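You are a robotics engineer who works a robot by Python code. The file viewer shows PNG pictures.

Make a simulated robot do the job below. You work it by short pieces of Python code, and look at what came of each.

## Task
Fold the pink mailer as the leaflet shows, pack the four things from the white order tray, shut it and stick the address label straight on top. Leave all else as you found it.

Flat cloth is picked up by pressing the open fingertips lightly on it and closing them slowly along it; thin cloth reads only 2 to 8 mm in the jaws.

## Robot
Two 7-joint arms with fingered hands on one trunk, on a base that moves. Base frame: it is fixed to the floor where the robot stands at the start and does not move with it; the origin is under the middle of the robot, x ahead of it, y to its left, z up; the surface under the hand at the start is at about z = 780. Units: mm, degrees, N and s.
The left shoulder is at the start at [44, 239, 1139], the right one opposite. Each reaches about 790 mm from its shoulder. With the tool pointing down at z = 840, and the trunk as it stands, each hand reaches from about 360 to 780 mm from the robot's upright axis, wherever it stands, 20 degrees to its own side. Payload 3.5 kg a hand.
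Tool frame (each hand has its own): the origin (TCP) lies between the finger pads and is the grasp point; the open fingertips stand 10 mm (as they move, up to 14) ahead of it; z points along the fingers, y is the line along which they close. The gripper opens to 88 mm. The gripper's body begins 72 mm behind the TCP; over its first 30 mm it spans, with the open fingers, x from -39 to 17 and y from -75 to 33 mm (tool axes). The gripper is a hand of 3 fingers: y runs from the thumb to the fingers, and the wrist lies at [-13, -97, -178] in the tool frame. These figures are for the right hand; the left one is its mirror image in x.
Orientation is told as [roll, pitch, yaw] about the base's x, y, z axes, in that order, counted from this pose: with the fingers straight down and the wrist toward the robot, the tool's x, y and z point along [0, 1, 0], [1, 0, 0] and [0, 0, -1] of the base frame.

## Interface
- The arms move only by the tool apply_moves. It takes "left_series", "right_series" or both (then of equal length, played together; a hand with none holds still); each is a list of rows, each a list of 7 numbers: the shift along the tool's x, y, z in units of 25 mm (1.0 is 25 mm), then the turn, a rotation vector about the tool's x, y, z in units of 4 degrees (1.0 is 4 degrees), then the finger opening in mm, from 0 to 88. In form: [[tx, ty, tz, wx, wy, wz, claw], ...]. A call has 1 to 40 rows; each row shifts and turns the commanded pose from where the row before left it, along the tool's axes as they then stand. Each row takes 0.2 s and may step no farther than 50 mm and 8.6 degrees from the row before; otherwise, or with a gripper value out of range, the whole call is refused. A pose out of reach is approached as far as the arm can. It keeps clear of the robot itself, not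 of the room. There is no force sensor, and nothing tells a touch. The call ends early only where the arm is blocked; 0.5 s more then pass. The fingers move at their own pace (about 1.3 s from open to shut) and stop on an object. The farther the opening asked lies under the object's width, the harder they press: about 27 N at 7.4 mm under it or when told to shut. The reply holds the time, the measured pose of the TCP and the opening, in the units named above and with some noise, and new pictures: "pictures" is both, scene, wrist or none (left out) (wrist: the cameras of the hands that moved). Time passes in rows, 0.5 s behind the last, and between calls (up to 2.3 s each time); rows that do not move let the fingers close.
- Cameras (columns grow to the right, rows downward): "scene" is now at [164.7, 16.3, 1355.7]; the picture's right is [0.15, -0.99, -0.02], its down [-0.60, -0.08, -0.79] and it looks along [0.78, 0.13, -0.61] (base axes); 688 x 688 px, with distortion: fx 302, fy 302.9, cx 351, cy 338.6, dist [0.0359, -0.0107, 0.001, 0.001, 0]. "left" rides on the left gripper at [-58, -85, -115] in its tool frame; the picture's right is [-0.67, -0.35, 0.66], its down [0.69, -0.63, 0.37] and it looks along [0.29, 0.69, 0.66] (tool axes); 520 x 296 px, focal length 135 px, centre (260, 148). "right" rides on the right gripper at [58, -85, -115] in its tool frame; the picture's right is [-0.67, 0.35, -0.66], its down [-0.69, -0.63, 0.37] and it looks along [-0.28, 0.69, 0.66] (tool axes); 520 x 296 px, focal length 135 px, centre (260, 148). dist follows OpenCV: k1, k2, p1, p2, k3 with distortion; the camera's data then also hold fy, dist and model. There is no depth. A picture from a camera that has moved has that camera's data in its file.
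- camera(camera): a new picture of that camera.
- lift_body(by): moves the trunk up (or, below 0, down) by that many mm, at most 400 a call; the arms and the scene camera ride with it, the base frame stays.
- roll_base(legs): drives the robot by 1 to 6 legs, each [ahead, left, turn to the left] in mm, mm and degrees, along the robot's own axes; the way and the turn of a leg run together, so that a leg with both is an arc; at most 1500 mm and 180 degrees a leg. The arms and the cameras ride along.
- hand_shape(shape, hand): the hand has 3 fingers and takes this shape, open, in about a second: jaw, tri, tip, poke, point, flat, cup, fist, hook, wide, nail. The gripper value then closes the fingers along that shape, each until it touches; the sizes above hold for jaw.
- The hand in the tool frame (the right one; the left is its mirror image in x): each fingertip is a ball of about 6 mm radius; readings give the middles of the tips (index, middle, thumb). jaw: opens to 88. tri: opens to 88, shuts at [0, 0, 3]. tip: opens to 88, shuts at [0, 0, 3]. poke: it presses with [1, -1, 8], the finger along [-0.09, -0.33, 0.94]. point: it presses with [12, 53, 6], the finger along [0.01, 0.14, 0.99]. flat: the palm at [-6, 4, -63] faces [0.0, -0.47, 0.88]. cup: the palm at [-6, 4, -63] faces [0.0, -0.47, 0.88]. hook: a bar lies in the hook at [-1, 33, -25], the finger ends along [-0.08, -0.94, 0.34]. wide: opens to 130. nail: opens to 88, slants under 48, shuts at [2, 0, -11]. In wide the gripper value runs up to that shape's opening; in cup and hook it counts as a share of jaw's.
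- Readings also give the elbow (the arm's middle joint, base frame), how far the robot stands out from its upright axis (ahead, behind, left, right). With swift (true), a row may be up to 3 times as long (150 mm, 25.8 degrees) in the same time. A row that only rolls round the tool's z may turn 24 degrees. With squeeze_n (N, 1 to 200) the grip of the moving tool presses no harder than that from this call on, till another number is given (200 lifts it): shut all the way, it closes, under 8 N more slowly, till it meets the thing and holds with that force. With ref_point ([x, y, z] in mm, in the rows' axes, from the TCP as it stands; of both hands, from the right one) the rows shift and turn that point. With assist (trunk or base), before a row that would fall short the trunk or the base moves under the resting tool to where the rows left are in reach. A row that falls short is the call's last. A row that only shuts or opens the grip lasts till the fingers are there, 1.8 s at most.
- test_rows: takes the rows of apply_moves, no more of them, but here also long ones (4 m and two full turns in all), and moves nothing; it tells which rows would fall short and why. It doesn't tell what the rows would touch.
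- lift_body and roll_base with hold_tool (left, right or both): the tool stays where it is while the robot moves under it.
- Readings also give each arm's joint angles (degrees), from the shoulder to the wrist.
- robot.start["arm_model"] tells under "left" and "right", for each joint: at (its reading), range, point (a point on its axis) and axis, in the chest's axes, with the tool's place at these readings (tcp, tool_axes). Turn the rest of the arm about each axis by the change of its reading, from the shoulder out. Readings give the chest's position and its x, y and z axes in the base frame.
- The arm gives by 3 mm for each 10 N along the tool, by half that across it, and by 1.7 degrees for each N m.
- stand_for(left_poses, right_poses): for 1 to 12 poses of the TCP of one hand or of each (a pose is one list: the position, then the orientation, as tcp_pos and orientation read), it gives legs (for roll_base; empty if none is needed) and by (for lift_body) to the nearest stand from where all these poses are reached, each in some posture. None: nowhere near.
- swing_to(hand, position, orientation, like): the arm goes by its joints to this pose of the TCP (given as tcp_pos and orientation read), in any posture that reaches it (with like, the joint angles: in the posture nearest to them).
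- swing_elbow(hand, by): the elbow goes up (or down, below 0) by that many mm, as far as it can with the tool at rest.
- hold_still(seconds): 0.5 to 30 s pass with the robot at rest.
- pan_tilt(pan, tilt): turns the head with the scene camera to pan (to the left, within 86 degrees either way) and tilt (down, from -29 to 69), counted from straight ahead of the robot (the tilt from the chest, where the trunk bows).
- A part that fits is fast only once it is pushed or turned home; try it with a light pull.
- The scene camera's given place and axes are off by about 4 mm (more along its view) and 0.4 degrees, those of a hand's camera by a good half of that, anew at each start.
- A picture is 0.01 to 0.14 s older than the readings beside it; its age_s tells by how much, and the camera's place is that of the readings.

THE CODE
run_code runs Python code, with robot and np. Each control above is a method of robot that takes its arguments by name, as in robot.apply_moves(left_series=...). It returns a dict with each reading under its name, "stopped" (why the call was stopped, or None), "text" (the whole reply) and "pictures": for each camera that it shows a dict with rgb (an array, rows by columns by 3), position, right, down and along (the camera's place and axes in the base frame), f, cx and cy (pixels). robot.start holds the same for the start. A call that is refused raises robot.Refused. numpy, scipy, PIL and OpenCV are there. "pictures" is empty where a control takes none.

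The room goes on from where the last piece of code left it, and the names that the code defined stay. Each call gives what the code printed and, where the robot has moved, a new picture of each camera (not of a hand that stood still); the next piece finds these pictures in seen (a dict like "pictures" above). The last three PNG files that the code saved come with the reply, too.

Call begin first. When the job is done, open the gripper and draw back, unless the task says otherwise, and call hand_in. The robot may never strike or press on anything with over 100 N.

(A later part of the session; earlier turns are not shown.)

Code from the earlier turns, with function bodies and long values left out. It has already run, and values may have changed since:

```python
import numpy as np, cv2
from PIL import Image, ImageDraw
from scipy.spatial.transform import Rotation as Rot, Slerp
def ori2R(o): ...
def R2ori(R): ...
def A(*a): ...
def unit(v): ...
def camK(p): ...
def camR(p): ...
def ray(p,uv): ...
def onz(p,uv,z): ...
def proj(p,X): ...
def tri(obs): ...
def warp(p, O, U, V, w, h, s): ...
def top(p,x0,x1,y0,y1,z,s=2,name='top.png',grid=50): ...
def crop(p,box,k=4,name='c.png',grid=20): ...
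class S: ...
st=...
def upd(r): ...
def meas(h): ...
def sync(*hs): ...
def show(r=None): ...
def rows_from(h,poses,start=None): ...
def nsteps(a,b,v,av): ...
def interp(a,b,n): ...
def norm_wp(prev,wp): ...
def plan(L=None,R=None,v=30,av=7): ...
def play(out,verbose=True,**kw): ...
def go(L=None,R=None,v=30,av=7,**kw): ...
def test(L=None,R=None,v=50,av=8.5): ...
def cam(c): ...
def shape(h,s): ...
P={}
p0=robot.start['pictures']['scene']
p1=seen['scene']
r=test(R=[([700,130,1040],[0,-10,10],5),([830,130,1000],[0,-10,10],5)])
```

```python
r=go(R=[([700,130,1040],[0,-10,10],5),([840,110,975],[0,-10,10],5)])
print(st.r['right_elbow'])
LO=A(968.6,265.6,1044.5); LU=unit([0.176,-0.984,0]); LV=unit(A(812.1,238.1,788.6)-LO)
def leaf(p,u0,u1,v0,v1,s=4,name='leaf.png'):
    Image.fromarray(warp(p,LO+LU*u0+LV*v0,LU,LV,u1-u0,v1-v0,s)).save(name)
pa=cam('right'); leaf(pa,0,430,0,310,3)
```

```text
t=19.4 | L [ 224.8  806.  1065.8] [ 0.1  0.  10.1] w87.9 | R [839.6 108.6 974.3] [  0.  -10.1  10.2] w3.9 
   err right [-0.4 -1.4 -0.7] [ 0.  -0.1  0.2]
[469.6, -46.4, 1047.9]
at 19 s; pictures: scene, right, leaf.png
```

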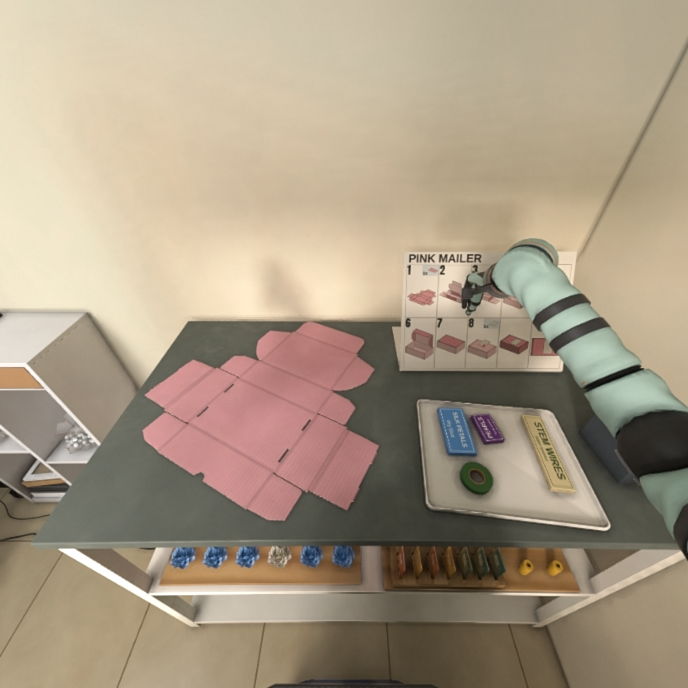

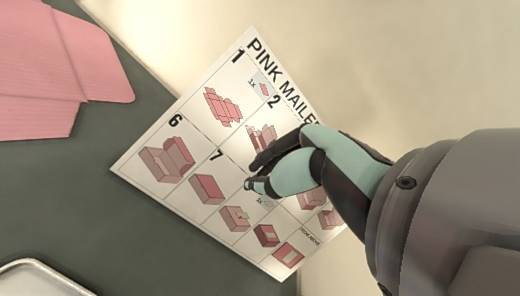

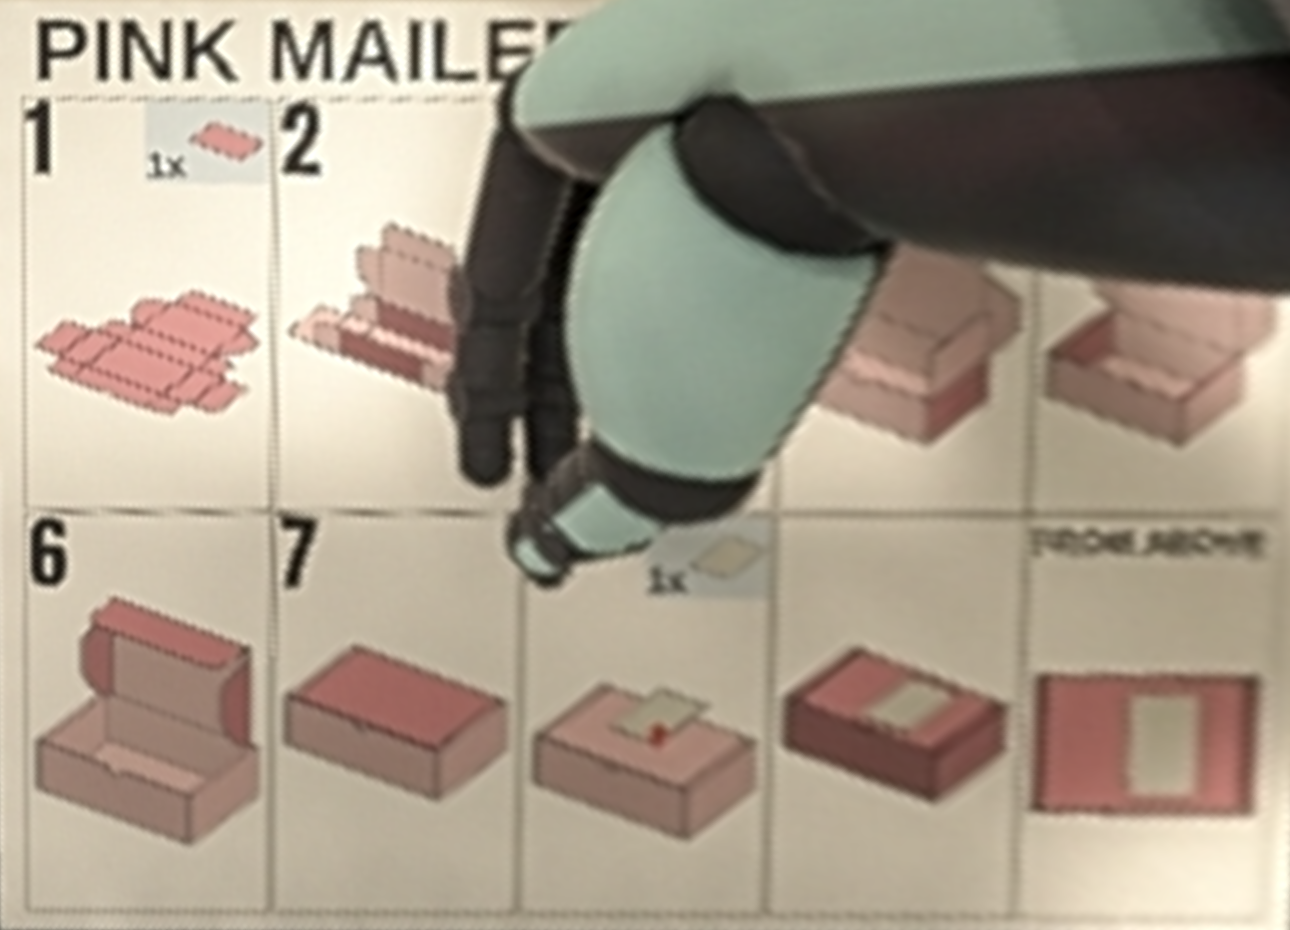

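```python
r=go(R=[([865,10,975],[0,-10,10],5)])
print(st.r['right_elbow'])
pb=cam('right'); leaf(pb,0,430,0,310,3,'l1.png')
r=test(R=[([880,-70,975],[0,-12,0],5)])
```

```text
t=20.6 | L [ 224.8  805.5 1066. ] [ 0.1  0.  10.1] w87.9 | R [864.7   9.3 973.6] [  0.1 -10.1  10.2] w3.9 
   err right [-0.3 -0.7 -1.4] [ 0.1 -0.1  0.2]
[464.2, -75.8, 1064.8]
every row is in reach
right fingertips at the last pose, as now bent (base frame): [[888.0, -66.0, 974.0], [889.0, -80.0, 973.0], [870.0, -71.0, 970.0]]
at 21 s; pictures: scene, right, l1.png
```

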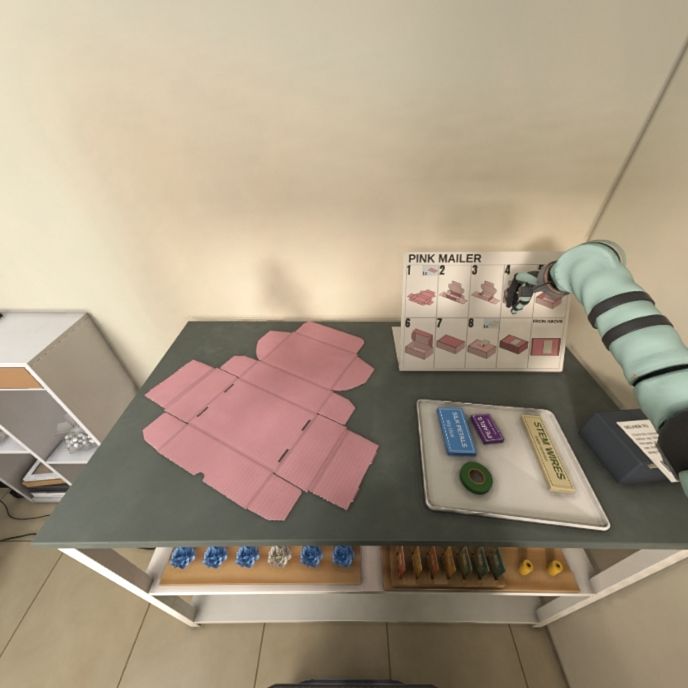

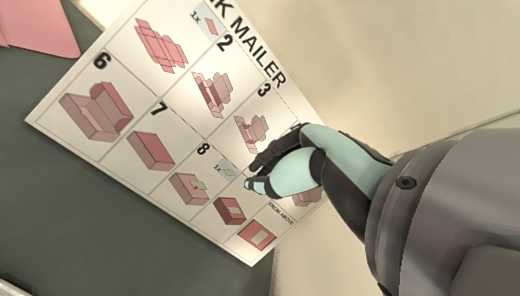

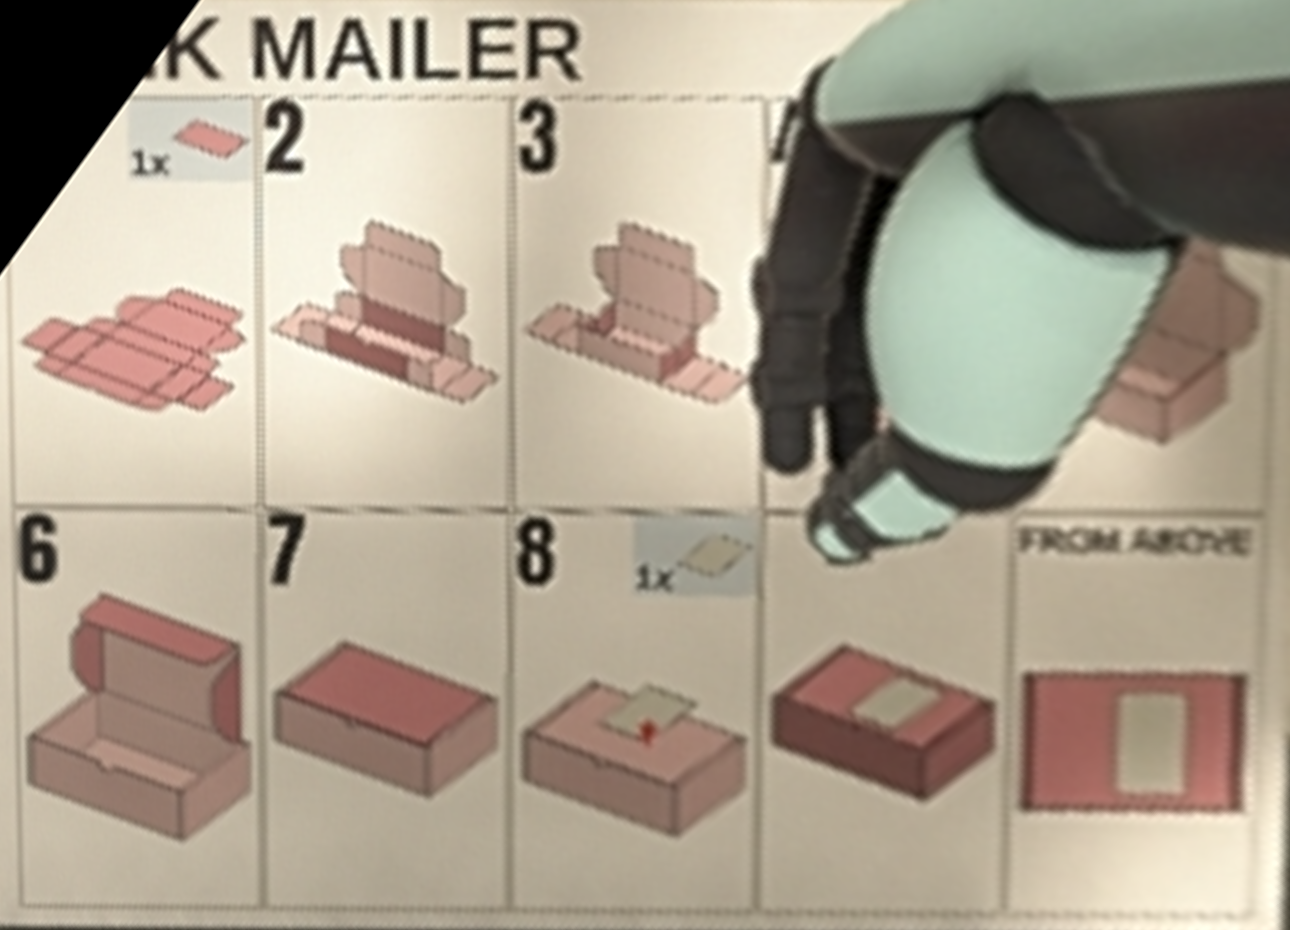

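```python
r=go(R=[([880,-85,975],[0,-12,5],5)])
print(st.r['right_elbow'])
pc=cam('right'); leaf(pc,160,430,20,310,4,'l1.png')
r=go(R=[([860,-60,915],[0,-15,5],5)])
pd=cam('right'); leaf(pd,160,430,160,310,5,'l2.png')
r=go(R=[([750,-20,1000],[0,-10,10],5),([620,60,1000],[0,0,10],5)])
```

```text
t=21.9 | L [ 223.7  805.2 1064.4] [ 0.1  0.  10.1] w87.9 | R [878.9 -86.1 974.6] [  0.  -12.    5.1] w3.9 
   err right [-1.1 -1.1 -0.4] [-0.   0.   0.1]
[464.4, -93.7, 1084.8]
t=23.0 | L [ 223.8  805.2 1064.4] [ 0.1  0.  10.1] w87.9 | R [858.5 -59.6 914. ] [  0.2 -15.1   5.1] w3.9 
   err right [-1.5  0.4 -1. ] [ 0.2 -0.1  0.2]
t=25.8 | L [ 223.9  805.4 1064.3] [ 0.1  0.  10.1] w87.9 | R [619.9  59.2 999.7] [-0.2 -0.3  9.9] w3.9 
   err right [-0.1 -0.8 -0.3] [-0.1 -0.3 -0.1]
at 26 s; pictures: scene, right, l1.png, l2.png
```

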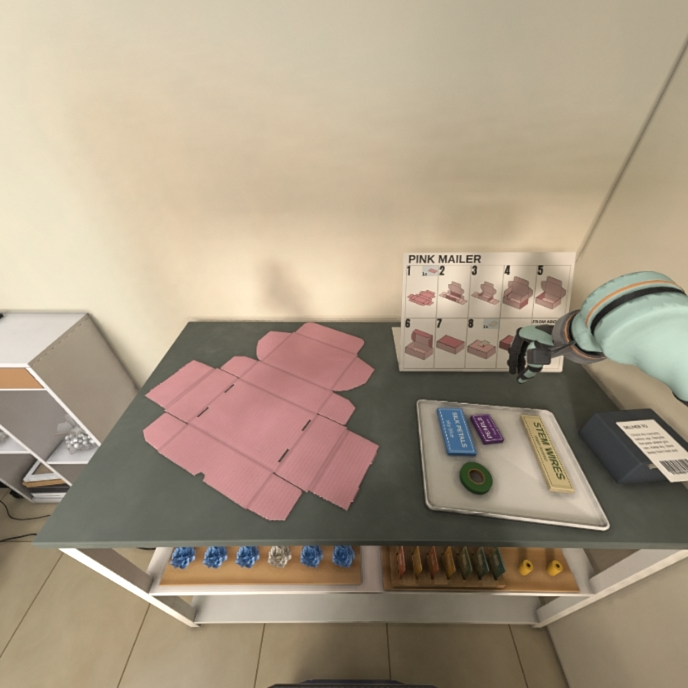

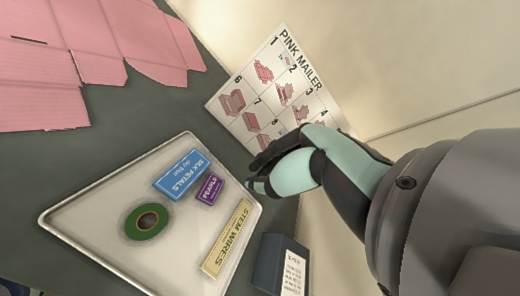

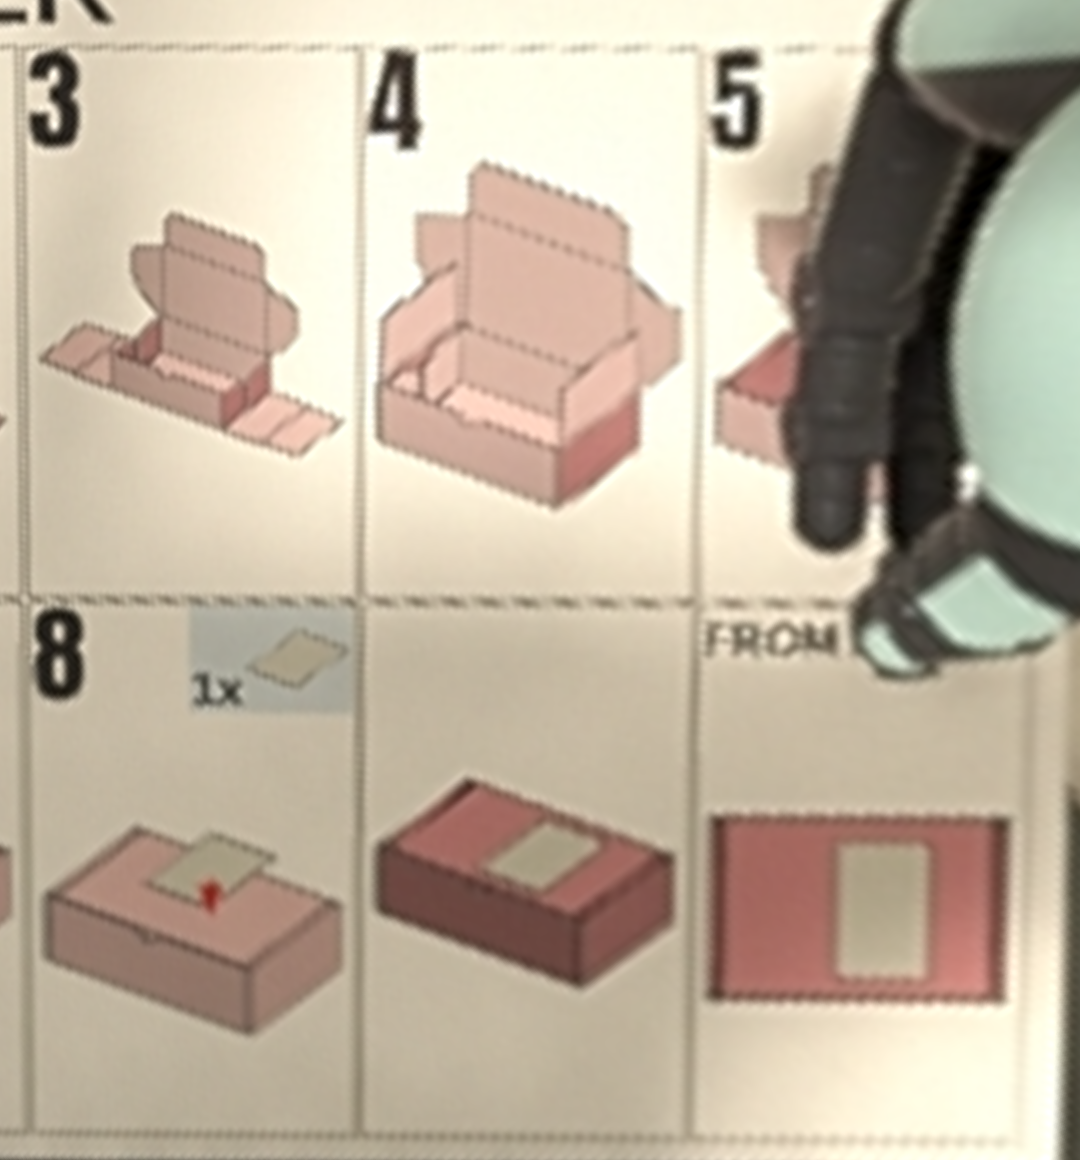

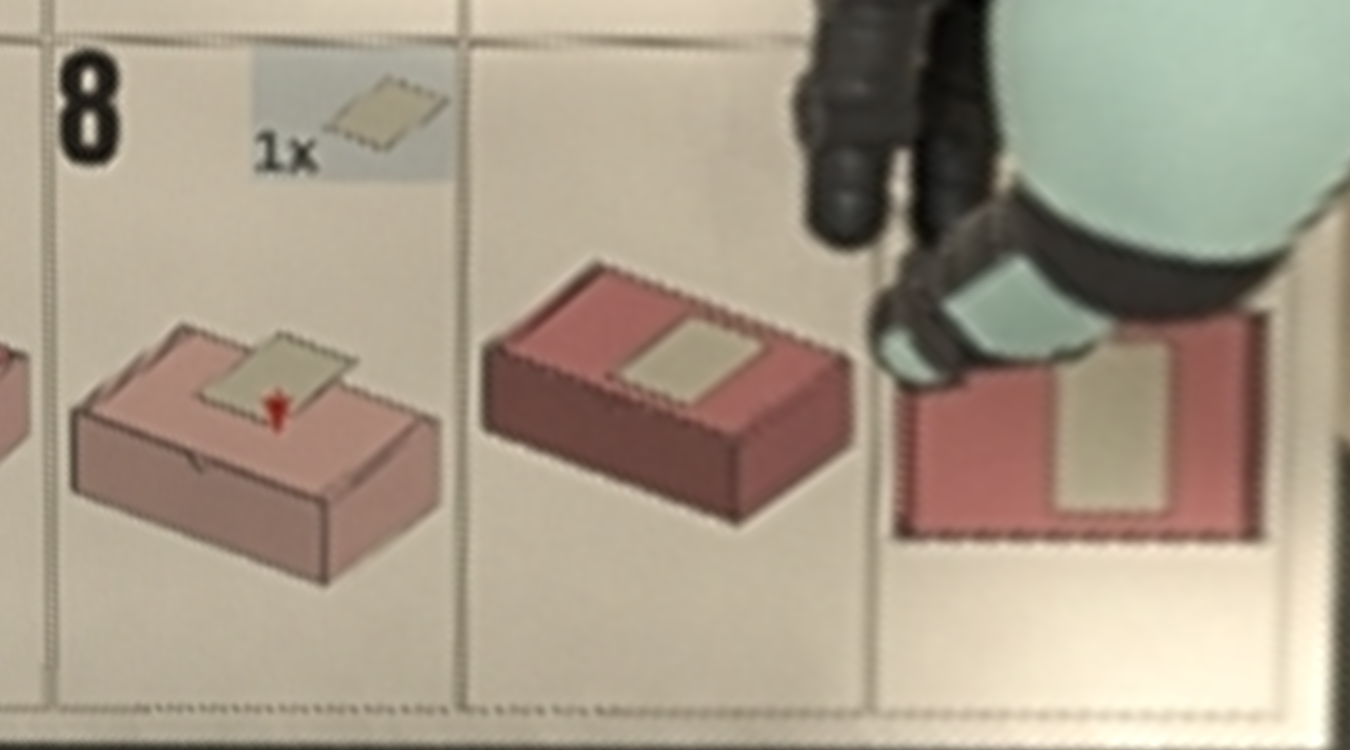

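```python
TH=10.15
RT=Rot.from_euler('z',TH,degrees=True).as_matrix()
# table frame: X=0 at the front edge, Y as base rotated
TO=RT@A(462.6,0,0)
def T2W(p): return TO+RT@A(p)
def W2T(p): return (A(p)-TO)@RT
sync()
print(W2T(meas('left')[0]),W2T(meas('right')[0]))
r=test(L=[(T2W([0,560,1040]),[0,0,TH],88),(T2W([100,420,1020]),[0,0,TH],88)])
r=go(L=[(T2W([0,620,1040]),[0,0,TH],88),(T2W([100,480,1020]),[0,0,TH],88)])
r=upd(robot.roll_base(legs=[[0,215,0]])); sync(); show(); print(st.r['robot x, y, heading'],r['stopped'])
r=upd(robot.pan_tilt(pan=0,tilt=42))
```

```text
[-100.3  753.3 1064.3] [158.  -51.  999.7]
every row is in reach
left fingertips at the last pose, as now bent (base frame): [[529.0, 515.0, 1020.0], [528.0, 529.0, 1019.0], [431.0, 503.0, 1021.0]]
t=29.2 | L [ 470.   570.3 1021.9] [ 0.1  0.  10.1] w87.6 | R [ 619.4   58.6 1000.7] [-0.1 -0.3 10. ] w3.9 
   err left [ 0.8 -1.3  1.9] [ 0.1  0.  -0. ]
t=31.5 | L [ 430.9  784.4 1022.5] [-0.1  0.  10.3] w87.6 | R [581.4 272.  998.4] [-0.1 -0.3 10.1] w3.9 
[29.5, 445.7, 10.3] None
at 33 s; pictures: scene, right, left
```

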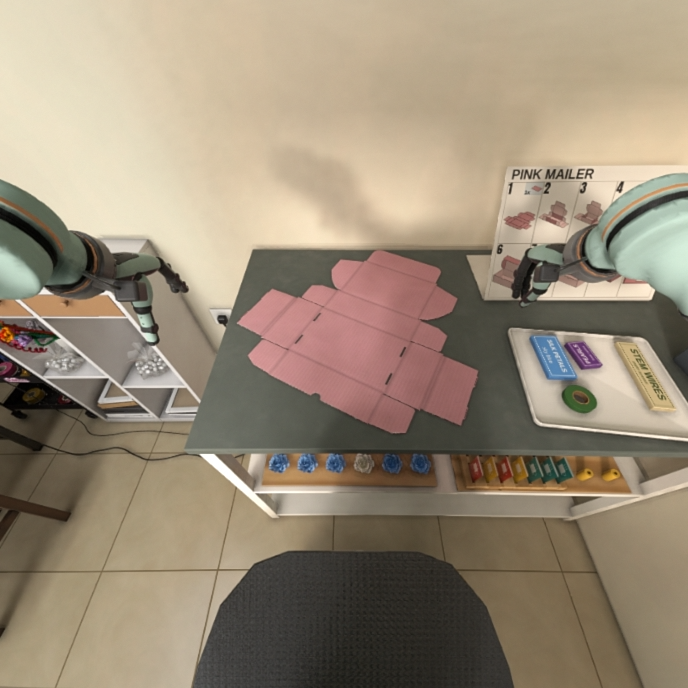

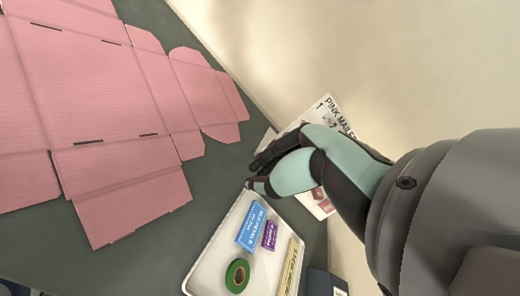

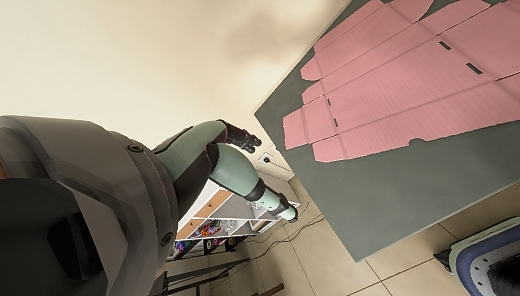

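```python
lib3 = r'''
TH=10.15
RT=Rot.from_euler('z',TH,degrees=True).as_matrix()
TO=RT@A(462.6,430,780)
def T2W(p): return TO+RT@A(p)
def W2T(p): return (A(p)-TO)@RT
def meas(h): return W2T(st.r[h+'_tcp_pos']), RT.T@ori2R(st.r[h+'_orientation'])
def cvt(p):
    if p.get('T'): return p
    q=dict(p); q['position']=W2T(p['position'])
    for k in ('right','down','along'): q[k]=A(p[k])@RT
    q['T']=True; return q
def cam(c): return cvt(robot.camera(camera=c)['pictures'][c])
def show(r=None):
    r=st.r
    s='t=%.1f '%r['time']
    for h in ('left','right'):
        p,R=meas(h); s+='| %s %s %s w%.1f '%(h[0].upper(),p,R2ori(R),r[h+'_width'])
    if r.get('stopped'): s+=' STOPPED: '+str(r['stopped'])
    print(s)
def tips(h):
    p,R=meas(h); return p+A(st.r[h+'_fingertips'])@R.T
def basepos():
    b=st.r['robot x, y, heading']; return np.r_[W2T([b[0],b[1],780])[:2],b[2]-TH]
def toR(o): return ori2R(o) if np.ndim(o)==1 else np.array(o)
def swing(h,p,o,like=None):
    kw={} if like is None else {'like':[float(x) for x in like]}
    r=upd(robot.swing_to(hand=h,position=T2W(p).tolist(),orientation=R2ori(RT@toR(o)).tolist(),**kw)); sync(h); show(); return r
def look(pan,tilt): return cvt(upd(robot.pan_tilt(pan=pan,tilt=tilt))['pictures']['scene'])
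def lift(by,**kw):
    r=upd(robot.lift_body(by=by,**kw)); sync(); show(); print('chest',W2T(st.r['chest position']),st.r['chest axes'][0],st.r['trunk travel left (down, up)']); return r
def roll(legs,**kw):
    r=upd(robot.roll_base(legs=legs,**kw)); sync(); show(); print('base',basepos()); return r
def joints(h): return A(st.r[h+'_joint angles'])
'''
open('lib3.py','w').write(lib3); exec(lib3); sync(); show(); print(basepos())
ps=cvt(seen['scene'])
top(ps,-50,680,-420,400,0,s=1.6)
print(ps['position'])
```

```text
t=32.6 | L [ 99.9 265.7 242.5] [-0.1  0.   0.1] w87.6 | R [ 157.7 -265.2  218.3] [-0.1 -0.3 -0.1] w3.9 
[-355.1    3.2    0.2]
[-198.2    2.6  555.7]
at 33 s; pictures: top.png
```

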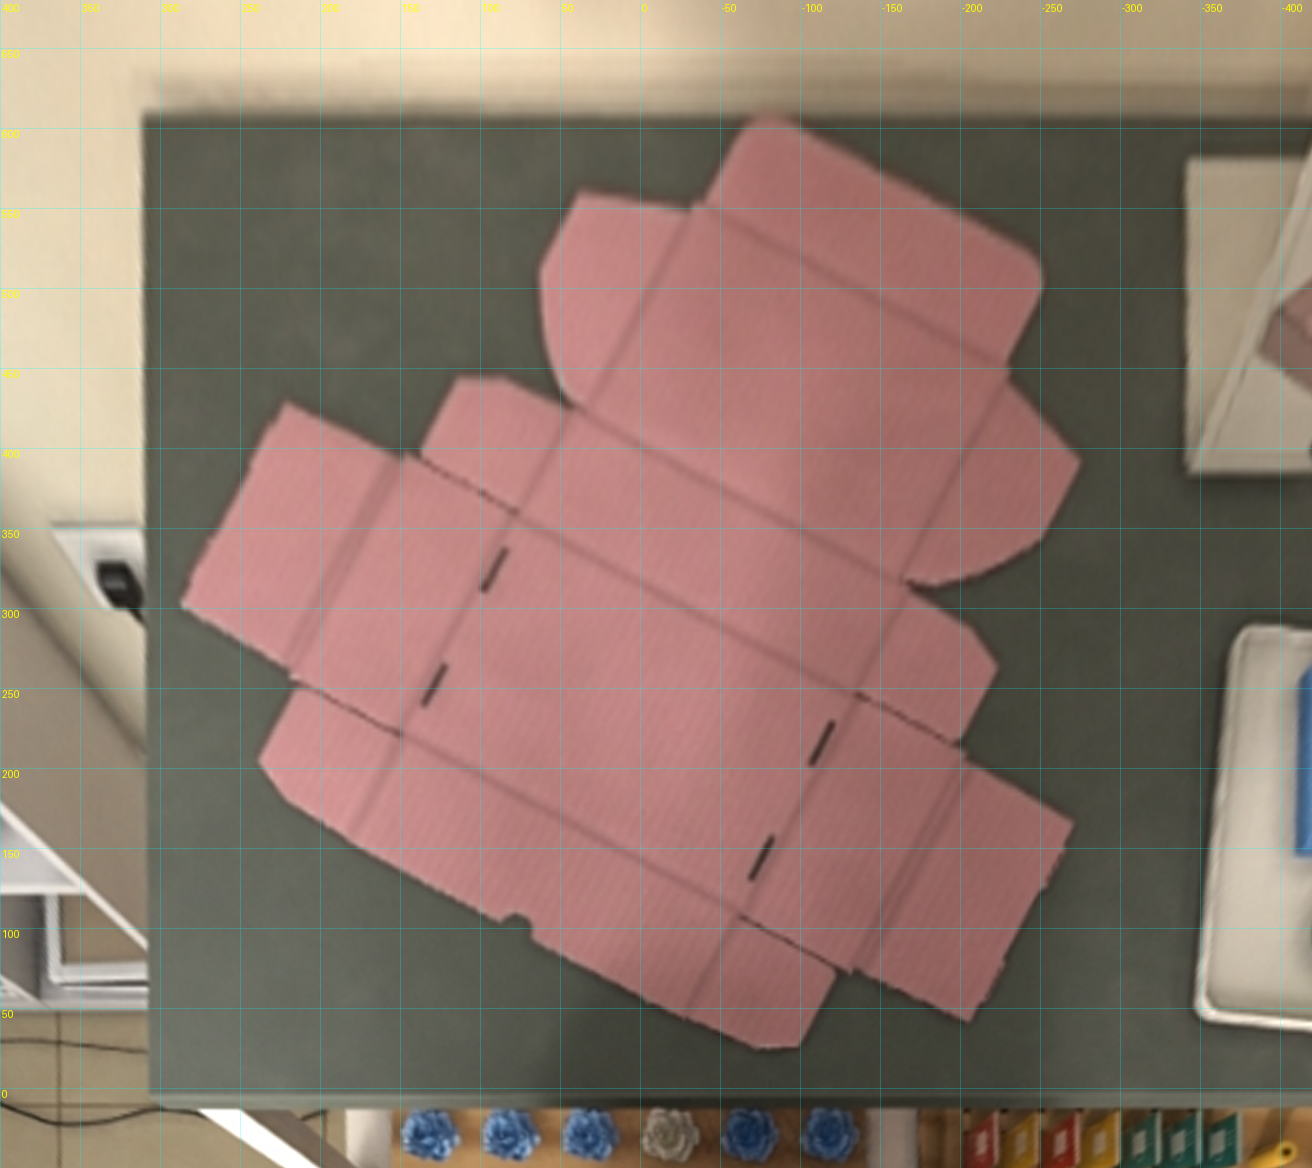

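```python
r=test(R=[([60,-20,230],[0,0,90],88)])
r=go(R=[([60,-20,230],[0,0,90],88)])
print(joints('right'),W2T(st.r['right_elbow']))
def side(h,p=None,s=2.5):
    p=p or cam('scene'); q,R=meas(h)
    O=q+R@A(0,110,-200); im=Image.fromarray(warp(p,O,-R[:,1],R[:,2],260,230,s)); d=ImageDraw.Draw(im,'RGBA')
    for y in range(-140,101,20): d.line([((110-y)*s,0),((110-y)*s,im.height)],fill=(0,255,255,50)); d.text(((110-y)*s+2,2),str(y),fill=(255,0,0,255))
    for z in range(-200,31,20): d.line([(0,(z+200)*s),(im.width,(z+200)*s)],fill=(0,255,255,50)); d.text((2,(z+200)*s),str(z),fill=(255,0,0,255))
    for t in st.r[h+'_fingertips']:
        u,v=(110-t[1])*s,(t[2]+200)*s; d.ellipse([u-2,v-2,u+2,v+2],fill=(255,0,0,255))
    return im
side('right').save('a.png')
```

```text
every row is in reach
right fingertips at the last pose, as now bent (base frame): [[436.0, 504.0, 1008.0], [449.0, 507.0, 1007.0], [444.0, 487.0, 1008.0]]
t=36.4 | L [ 99.9 266.5 242.3] [-0.1  0.   0.1] w87.6 | R [ 59.8 -19.4 231.1] [-0.1  0.2 90. ] w86.3 
   err right [-0.2  0.6  1.1] [-0.2 -0.1  0.1]
[  65.8   34.9  -30.8  113.3  119.6 -109.4   23.4] [ -16.  -336.1  251. ]
at 36 s; pictures: scene, right, a.png
```

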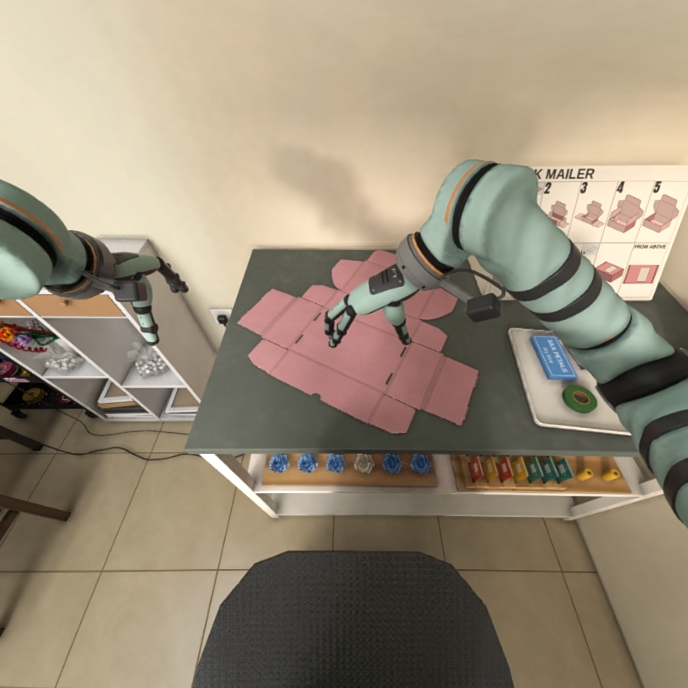

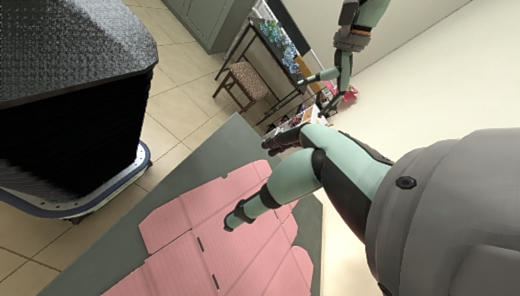

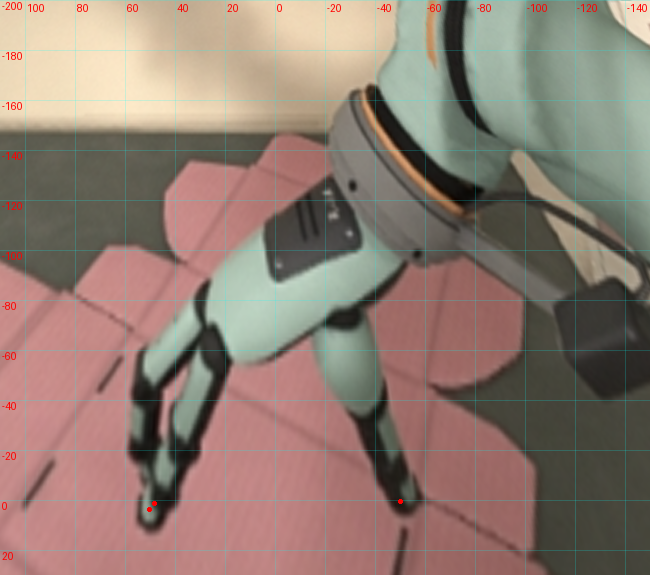

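```python
def Rfrom(x=None,y=None,z=None):
    # two given axes; the first of (z,y,x) that is given is kept exactly
    if z is not None:
        z=unit(z)
        if y is not None: y=unit(A(y)-z*(A(y)@z)); x=np.cross(y,z)
        else: x=unit(A(x)-z*(A(x)@z)); y=np.cross(z,x)
    else:
        y=unit(y); x=unit(A(x)-y*(A(x)@y)); z=np.cross(x,y)
    return np.c_[x,y,z]
xx=unit([-1,0,1]); f=A(0,1,0); g=np.cross(xx,f)
a=np.radians(30)
zz=f*np.sin(a+0.3)+g*np.cos(a+0.3)
Rs=Rfrom(x=xx,z=zz); print(R2ori(Rs))
r=test(R=[([-10,20,300],Rs,88)])
```

```text
[ 55.8 -31.2  52.6]
every row is in reach
right fingertips at the last pose, as now bent (base frame): [[381.0, 562.0, 1109.0], [391.0, 565.0, 1098.0], [346.0, 487.0, 1054.0]]
at 36 s; pictures: scene
```

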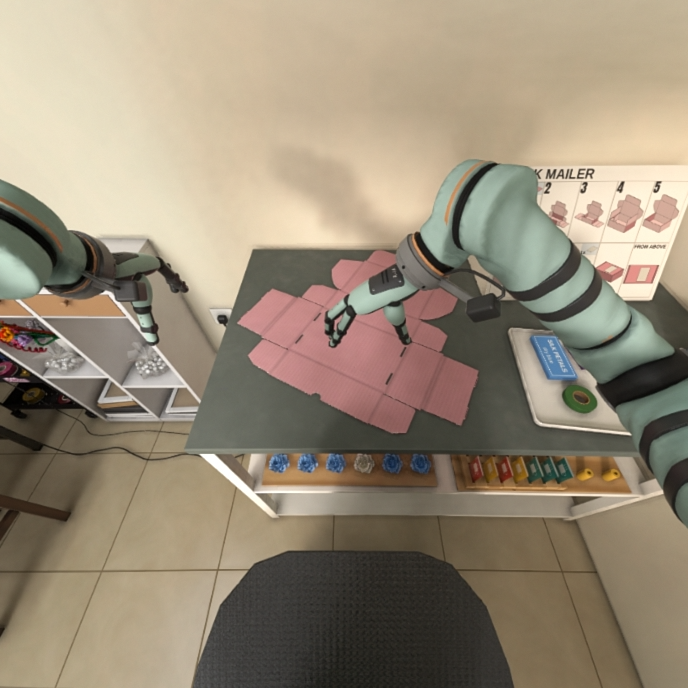

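```python
r=go(R=[([-30,20,360],Rs,88)])
def grip(h,w,n=1,**kw):
    p,R=st.cmd[h]; return play({h:[(p,R,w)]*n},verbose=False,**kw)
ims=[]; TIPS={}
def snap(n):
    im=side('right',s=2); ImageDraw.Draw(im).text((30,30),n,fill=(0,0,0)); ims.append(np.array(im)); TIPS[n]=st.r['right_fingertips']; print(n,st.r['right_width'],st.r['right_fingertips'])
snap('jaw88'); grip('right',40); snap('jaw40'); grip('right',0); snap('jaw0')
for s_ in ('poke','point','flat','wide','nail'):
    shape('right',s_); snap(s_)
grip('right',30); snap('nail30'); grip('right',0); snap('nail0')
shape('right','hook'); snap('hook'); shape('right','cup'); snap('cup')
Image.fromarray(np.vstack([np.hstack(ims[0:3]),np.hstack(ims[3:6])])).save('a.png')
Image.fromarray(np.vstack([np.hstack(ims[6:9]),np.hstack(ims[9:12])])).save('b.png')
```

```text
t=38.8 | L [ 99.7 266.3 242.5] [-0.1  0.   0.1] w87.6 | R [-29.8  21.3 362. ] [ 55.6 -31.2  52.8] w86.3 
   err right [0.2 1.3 2. ] [-0.1 -0.1  0.1]
jaw88 86.3 [[5.3, 48.2, 1.5], [-8.4, 50.2, 3.1], [0.1, -50.1, 0.7]]
jaw40 39.1 [[5.6, 25.6, 3.0], [-8.8, 25.8, 5.0], [0.1, -26.0, 2.8]]
jaw0 0.2 [[4.8, 2.8, 4.5], [-9.6, 1.1, 2.4], [0.0, -4.4, 1.5]]
poke 0.2 [[1.1, 6.5, 4.0], [-8.4, -2.9, -35.4], [10.1, 2.4, -32.0]]
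point 0.2 [[12.2, 56.2, -1.3], [-8.9, -5.6, -46.0], [16.6, 27.3, -22.8]]
flat 80.6 [[9.7, 79.6, -19.4], [-8.6, 84.6, -11.1], [35.2, 47.2, -40.0]]
wide 108.4 [[5.0, 69.8, -12.1], [-8.8, 71.1, -11.0], [8.9, -62.2, -6.2]]
nail 88.2 [[0.5, 50.4, 1.9], [-7.2, -1.8, -36.7], [2.0, -51.2, 1.1]]
nail30 30.0 [[0.6, 20.9, -11.2], [-8.1, -3.5, -40.6], [0.9, -21.2, -11.0]]
nail0 0.0 [[3.4, 3.0, -9.9], [-7.8, -2.1, -39.9], [1.3, -6.3, -11.3]]
hook 39.9 [[7.1, 28.6, -13.7], [-8.1, 33.0, -7.6], [38.9, 42.2, -35.9]]
cup 51.8 [[15.5, 82.6, -22.4], [-7.6, 88.7, -17.3], [45.7, 35.1, -30.9]]
at 56 s; pictures: scene, right, a.png, b.png
```

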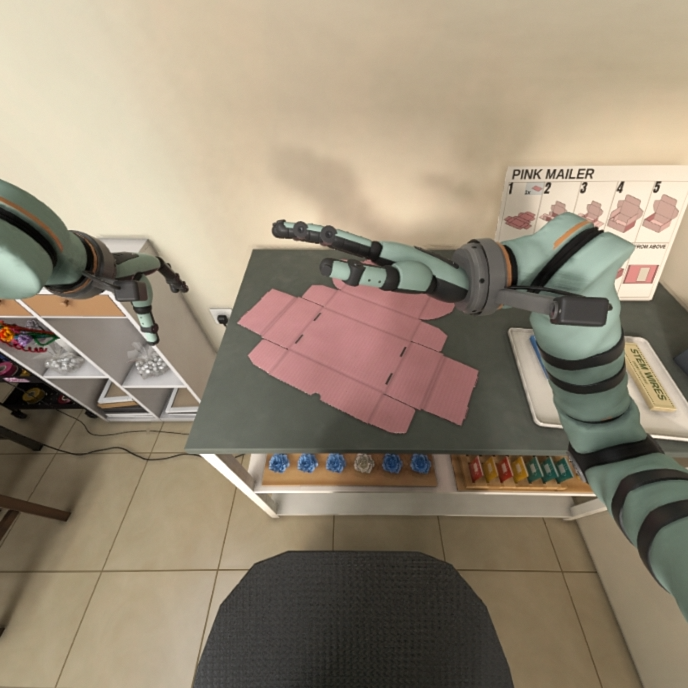

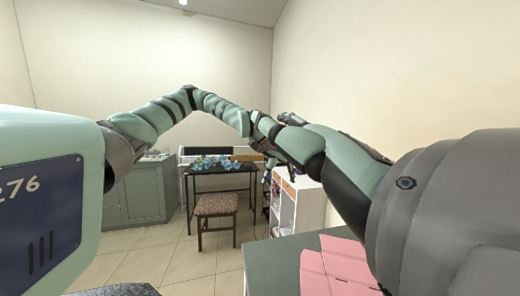

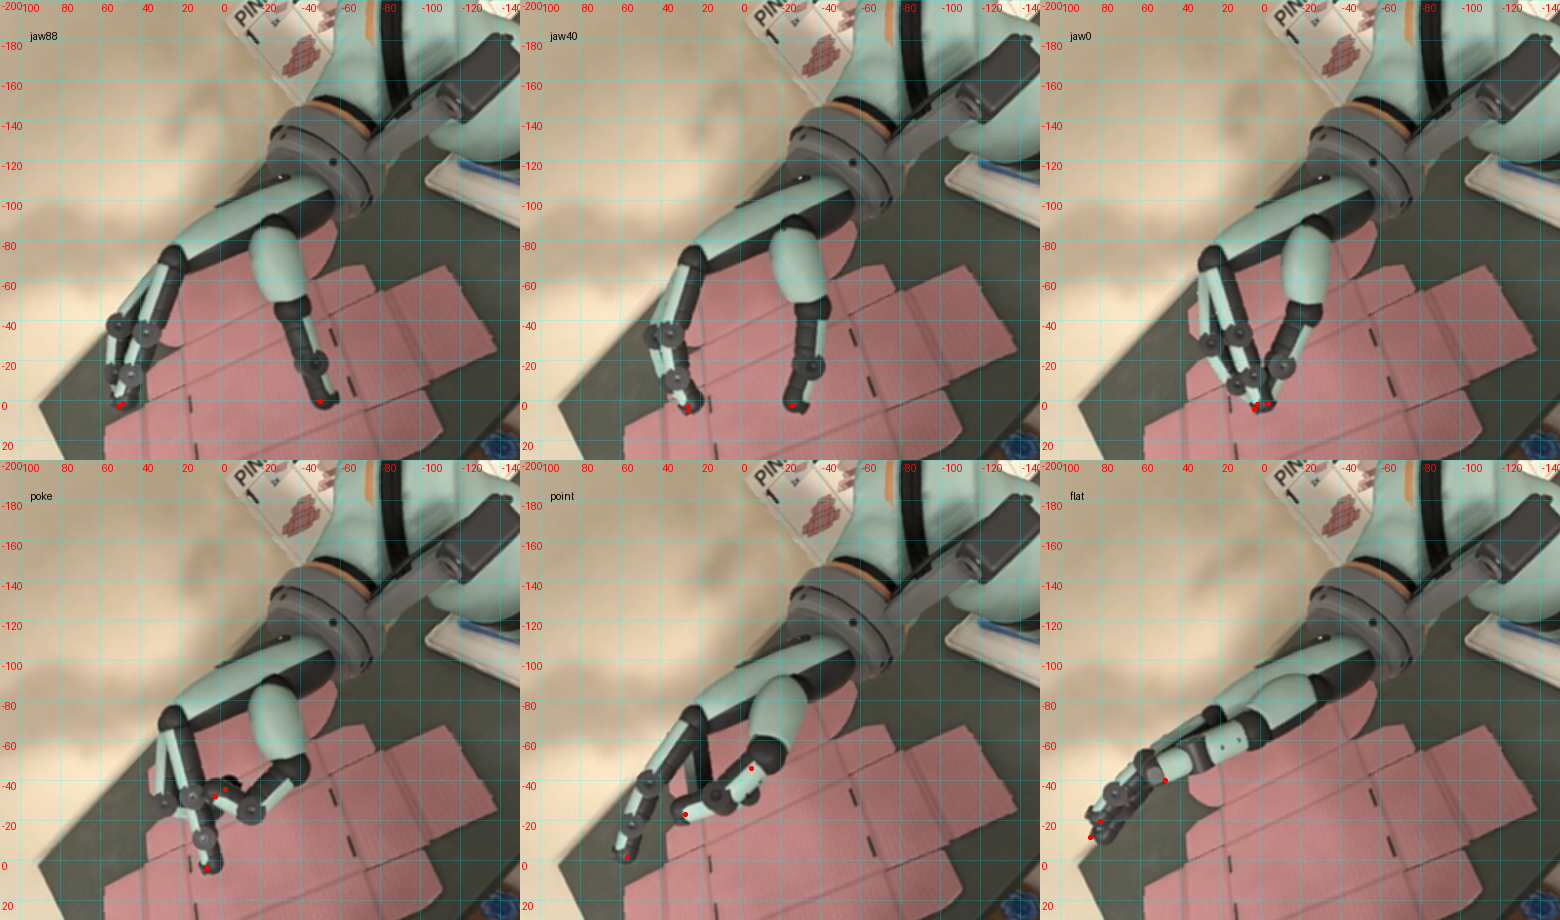

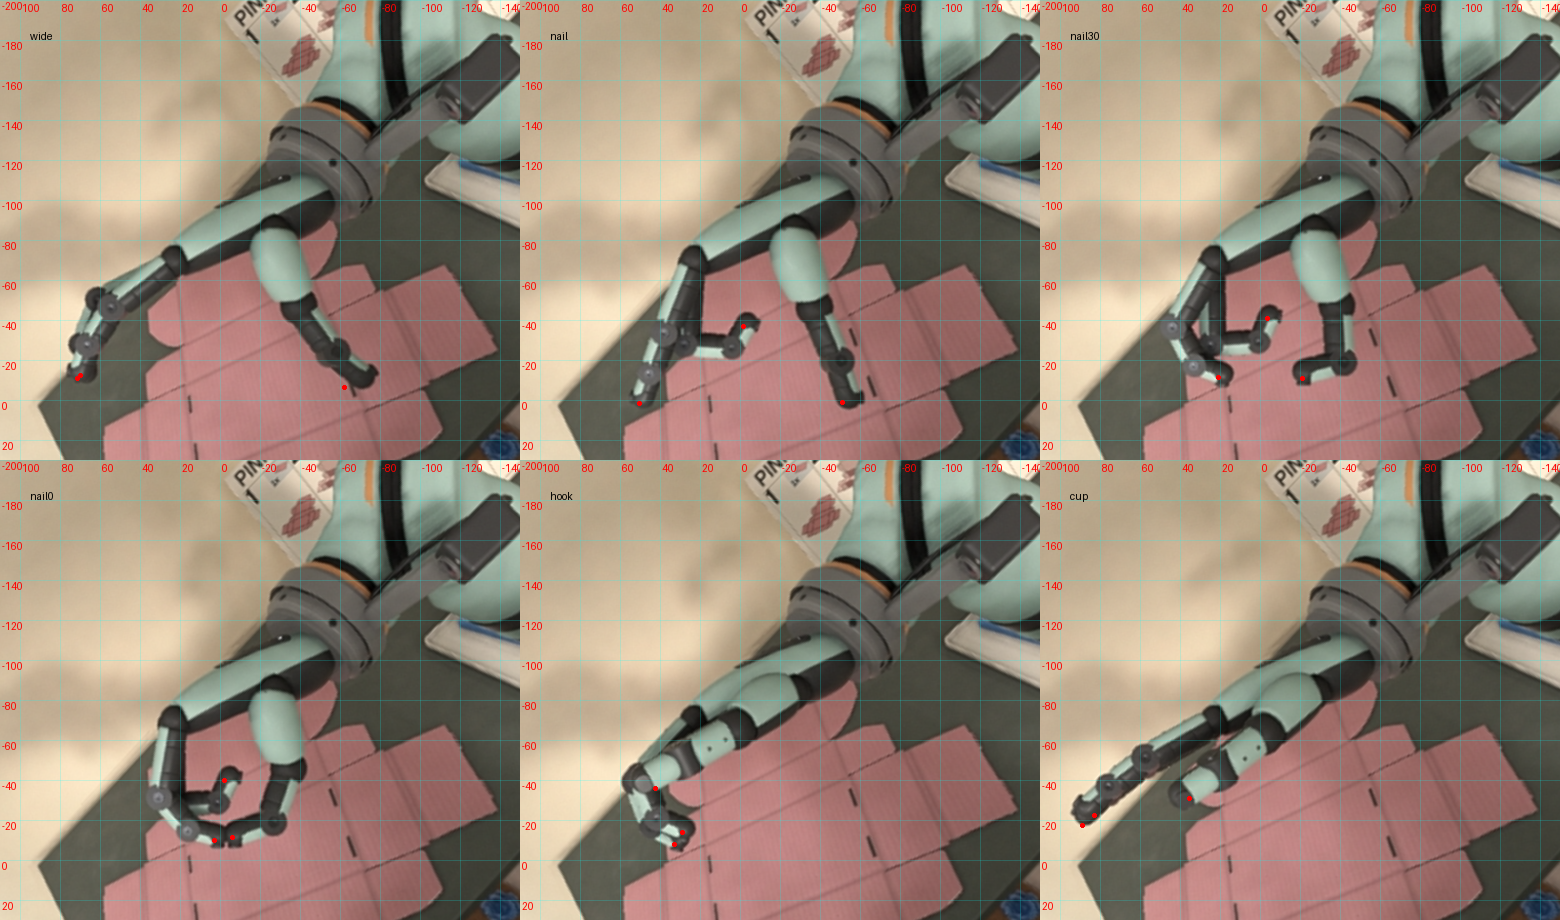

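```python
shape('right','jaw')
r=go(R=[([60,-100,300],[0,0,60],88),([100,-270,240],[0,0,20],88)])
r=lift(-80)
ps=look(0,42)
def Rz(a): return Rot.from_euler('z',a,degrees=True).as_matrix()
def Ry(a): return Rot.from_euler('y',a,degrees=True).as_matrix()
def Rx(a): return Rot.from_euler('x',a,degrees=True).as_matrix()
def btop(p,B,u0,u1,v0,v1,z=0,s=2,name='top.png',grid=20):
    R=Rz(B[2]); c=A(B[0],B[1],0)
    im=Image.fromarray(warp(p,c+R@A(u1,v1,z),-R[:,1],-R[:,0],v1-v0,u1-u0,s)); d=ImageDraw.Draw(im,'RGBA')
    if grid:
        for x in range(int(np.ceil(u0/grid)*grid),int(u1)+1,grid):
            d.line([(0,(u1-x)*s),(im.width,(u1-x)*s)],fill=(0,255,255,40)); d.text((2,(u1-x)*s),str(x),fill=(255,255,0,255))
        for y in range(int(np.ceil(v0/grid)*grid),int(v1)+1,grid):
            d.line([((v1-y)*s,0),((v1-y)*s,im.height)],fill=(0,255,255,40)); d.text(((v1-y)*s+2,2),str(y),fill=(255,255,0,255))
    if name: im.save(name)
    return im
btop(ps,(234,7.5,-28.4),-170,400,-300,300,z=2,s=2.5)
```

```text
t=60.1 | L [100.  265.8 242.4] [-0.1  0.   0.1] w87.6 | R [ 101.6 -268.1  239.6] [ 0.2 -0.1 19.8] w82.5 
   err right [ 1.6  1.9 -0.4] [ 0.2 -0.  -0.1]
t=61.7 | L [ 98.8 264.3 163.9] [-0.1 -0.1  0.1] w87.6 | R [ 101.5 -268.7  161.7] [ 0.  -0.1 20.1] w82.5 
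chest [-302.3    2.4  270.9] [0.9479, 0.1724, -0.2678] [-134.0, 320.0]
at 63 s; pictures: scene, right, left, top.png
```

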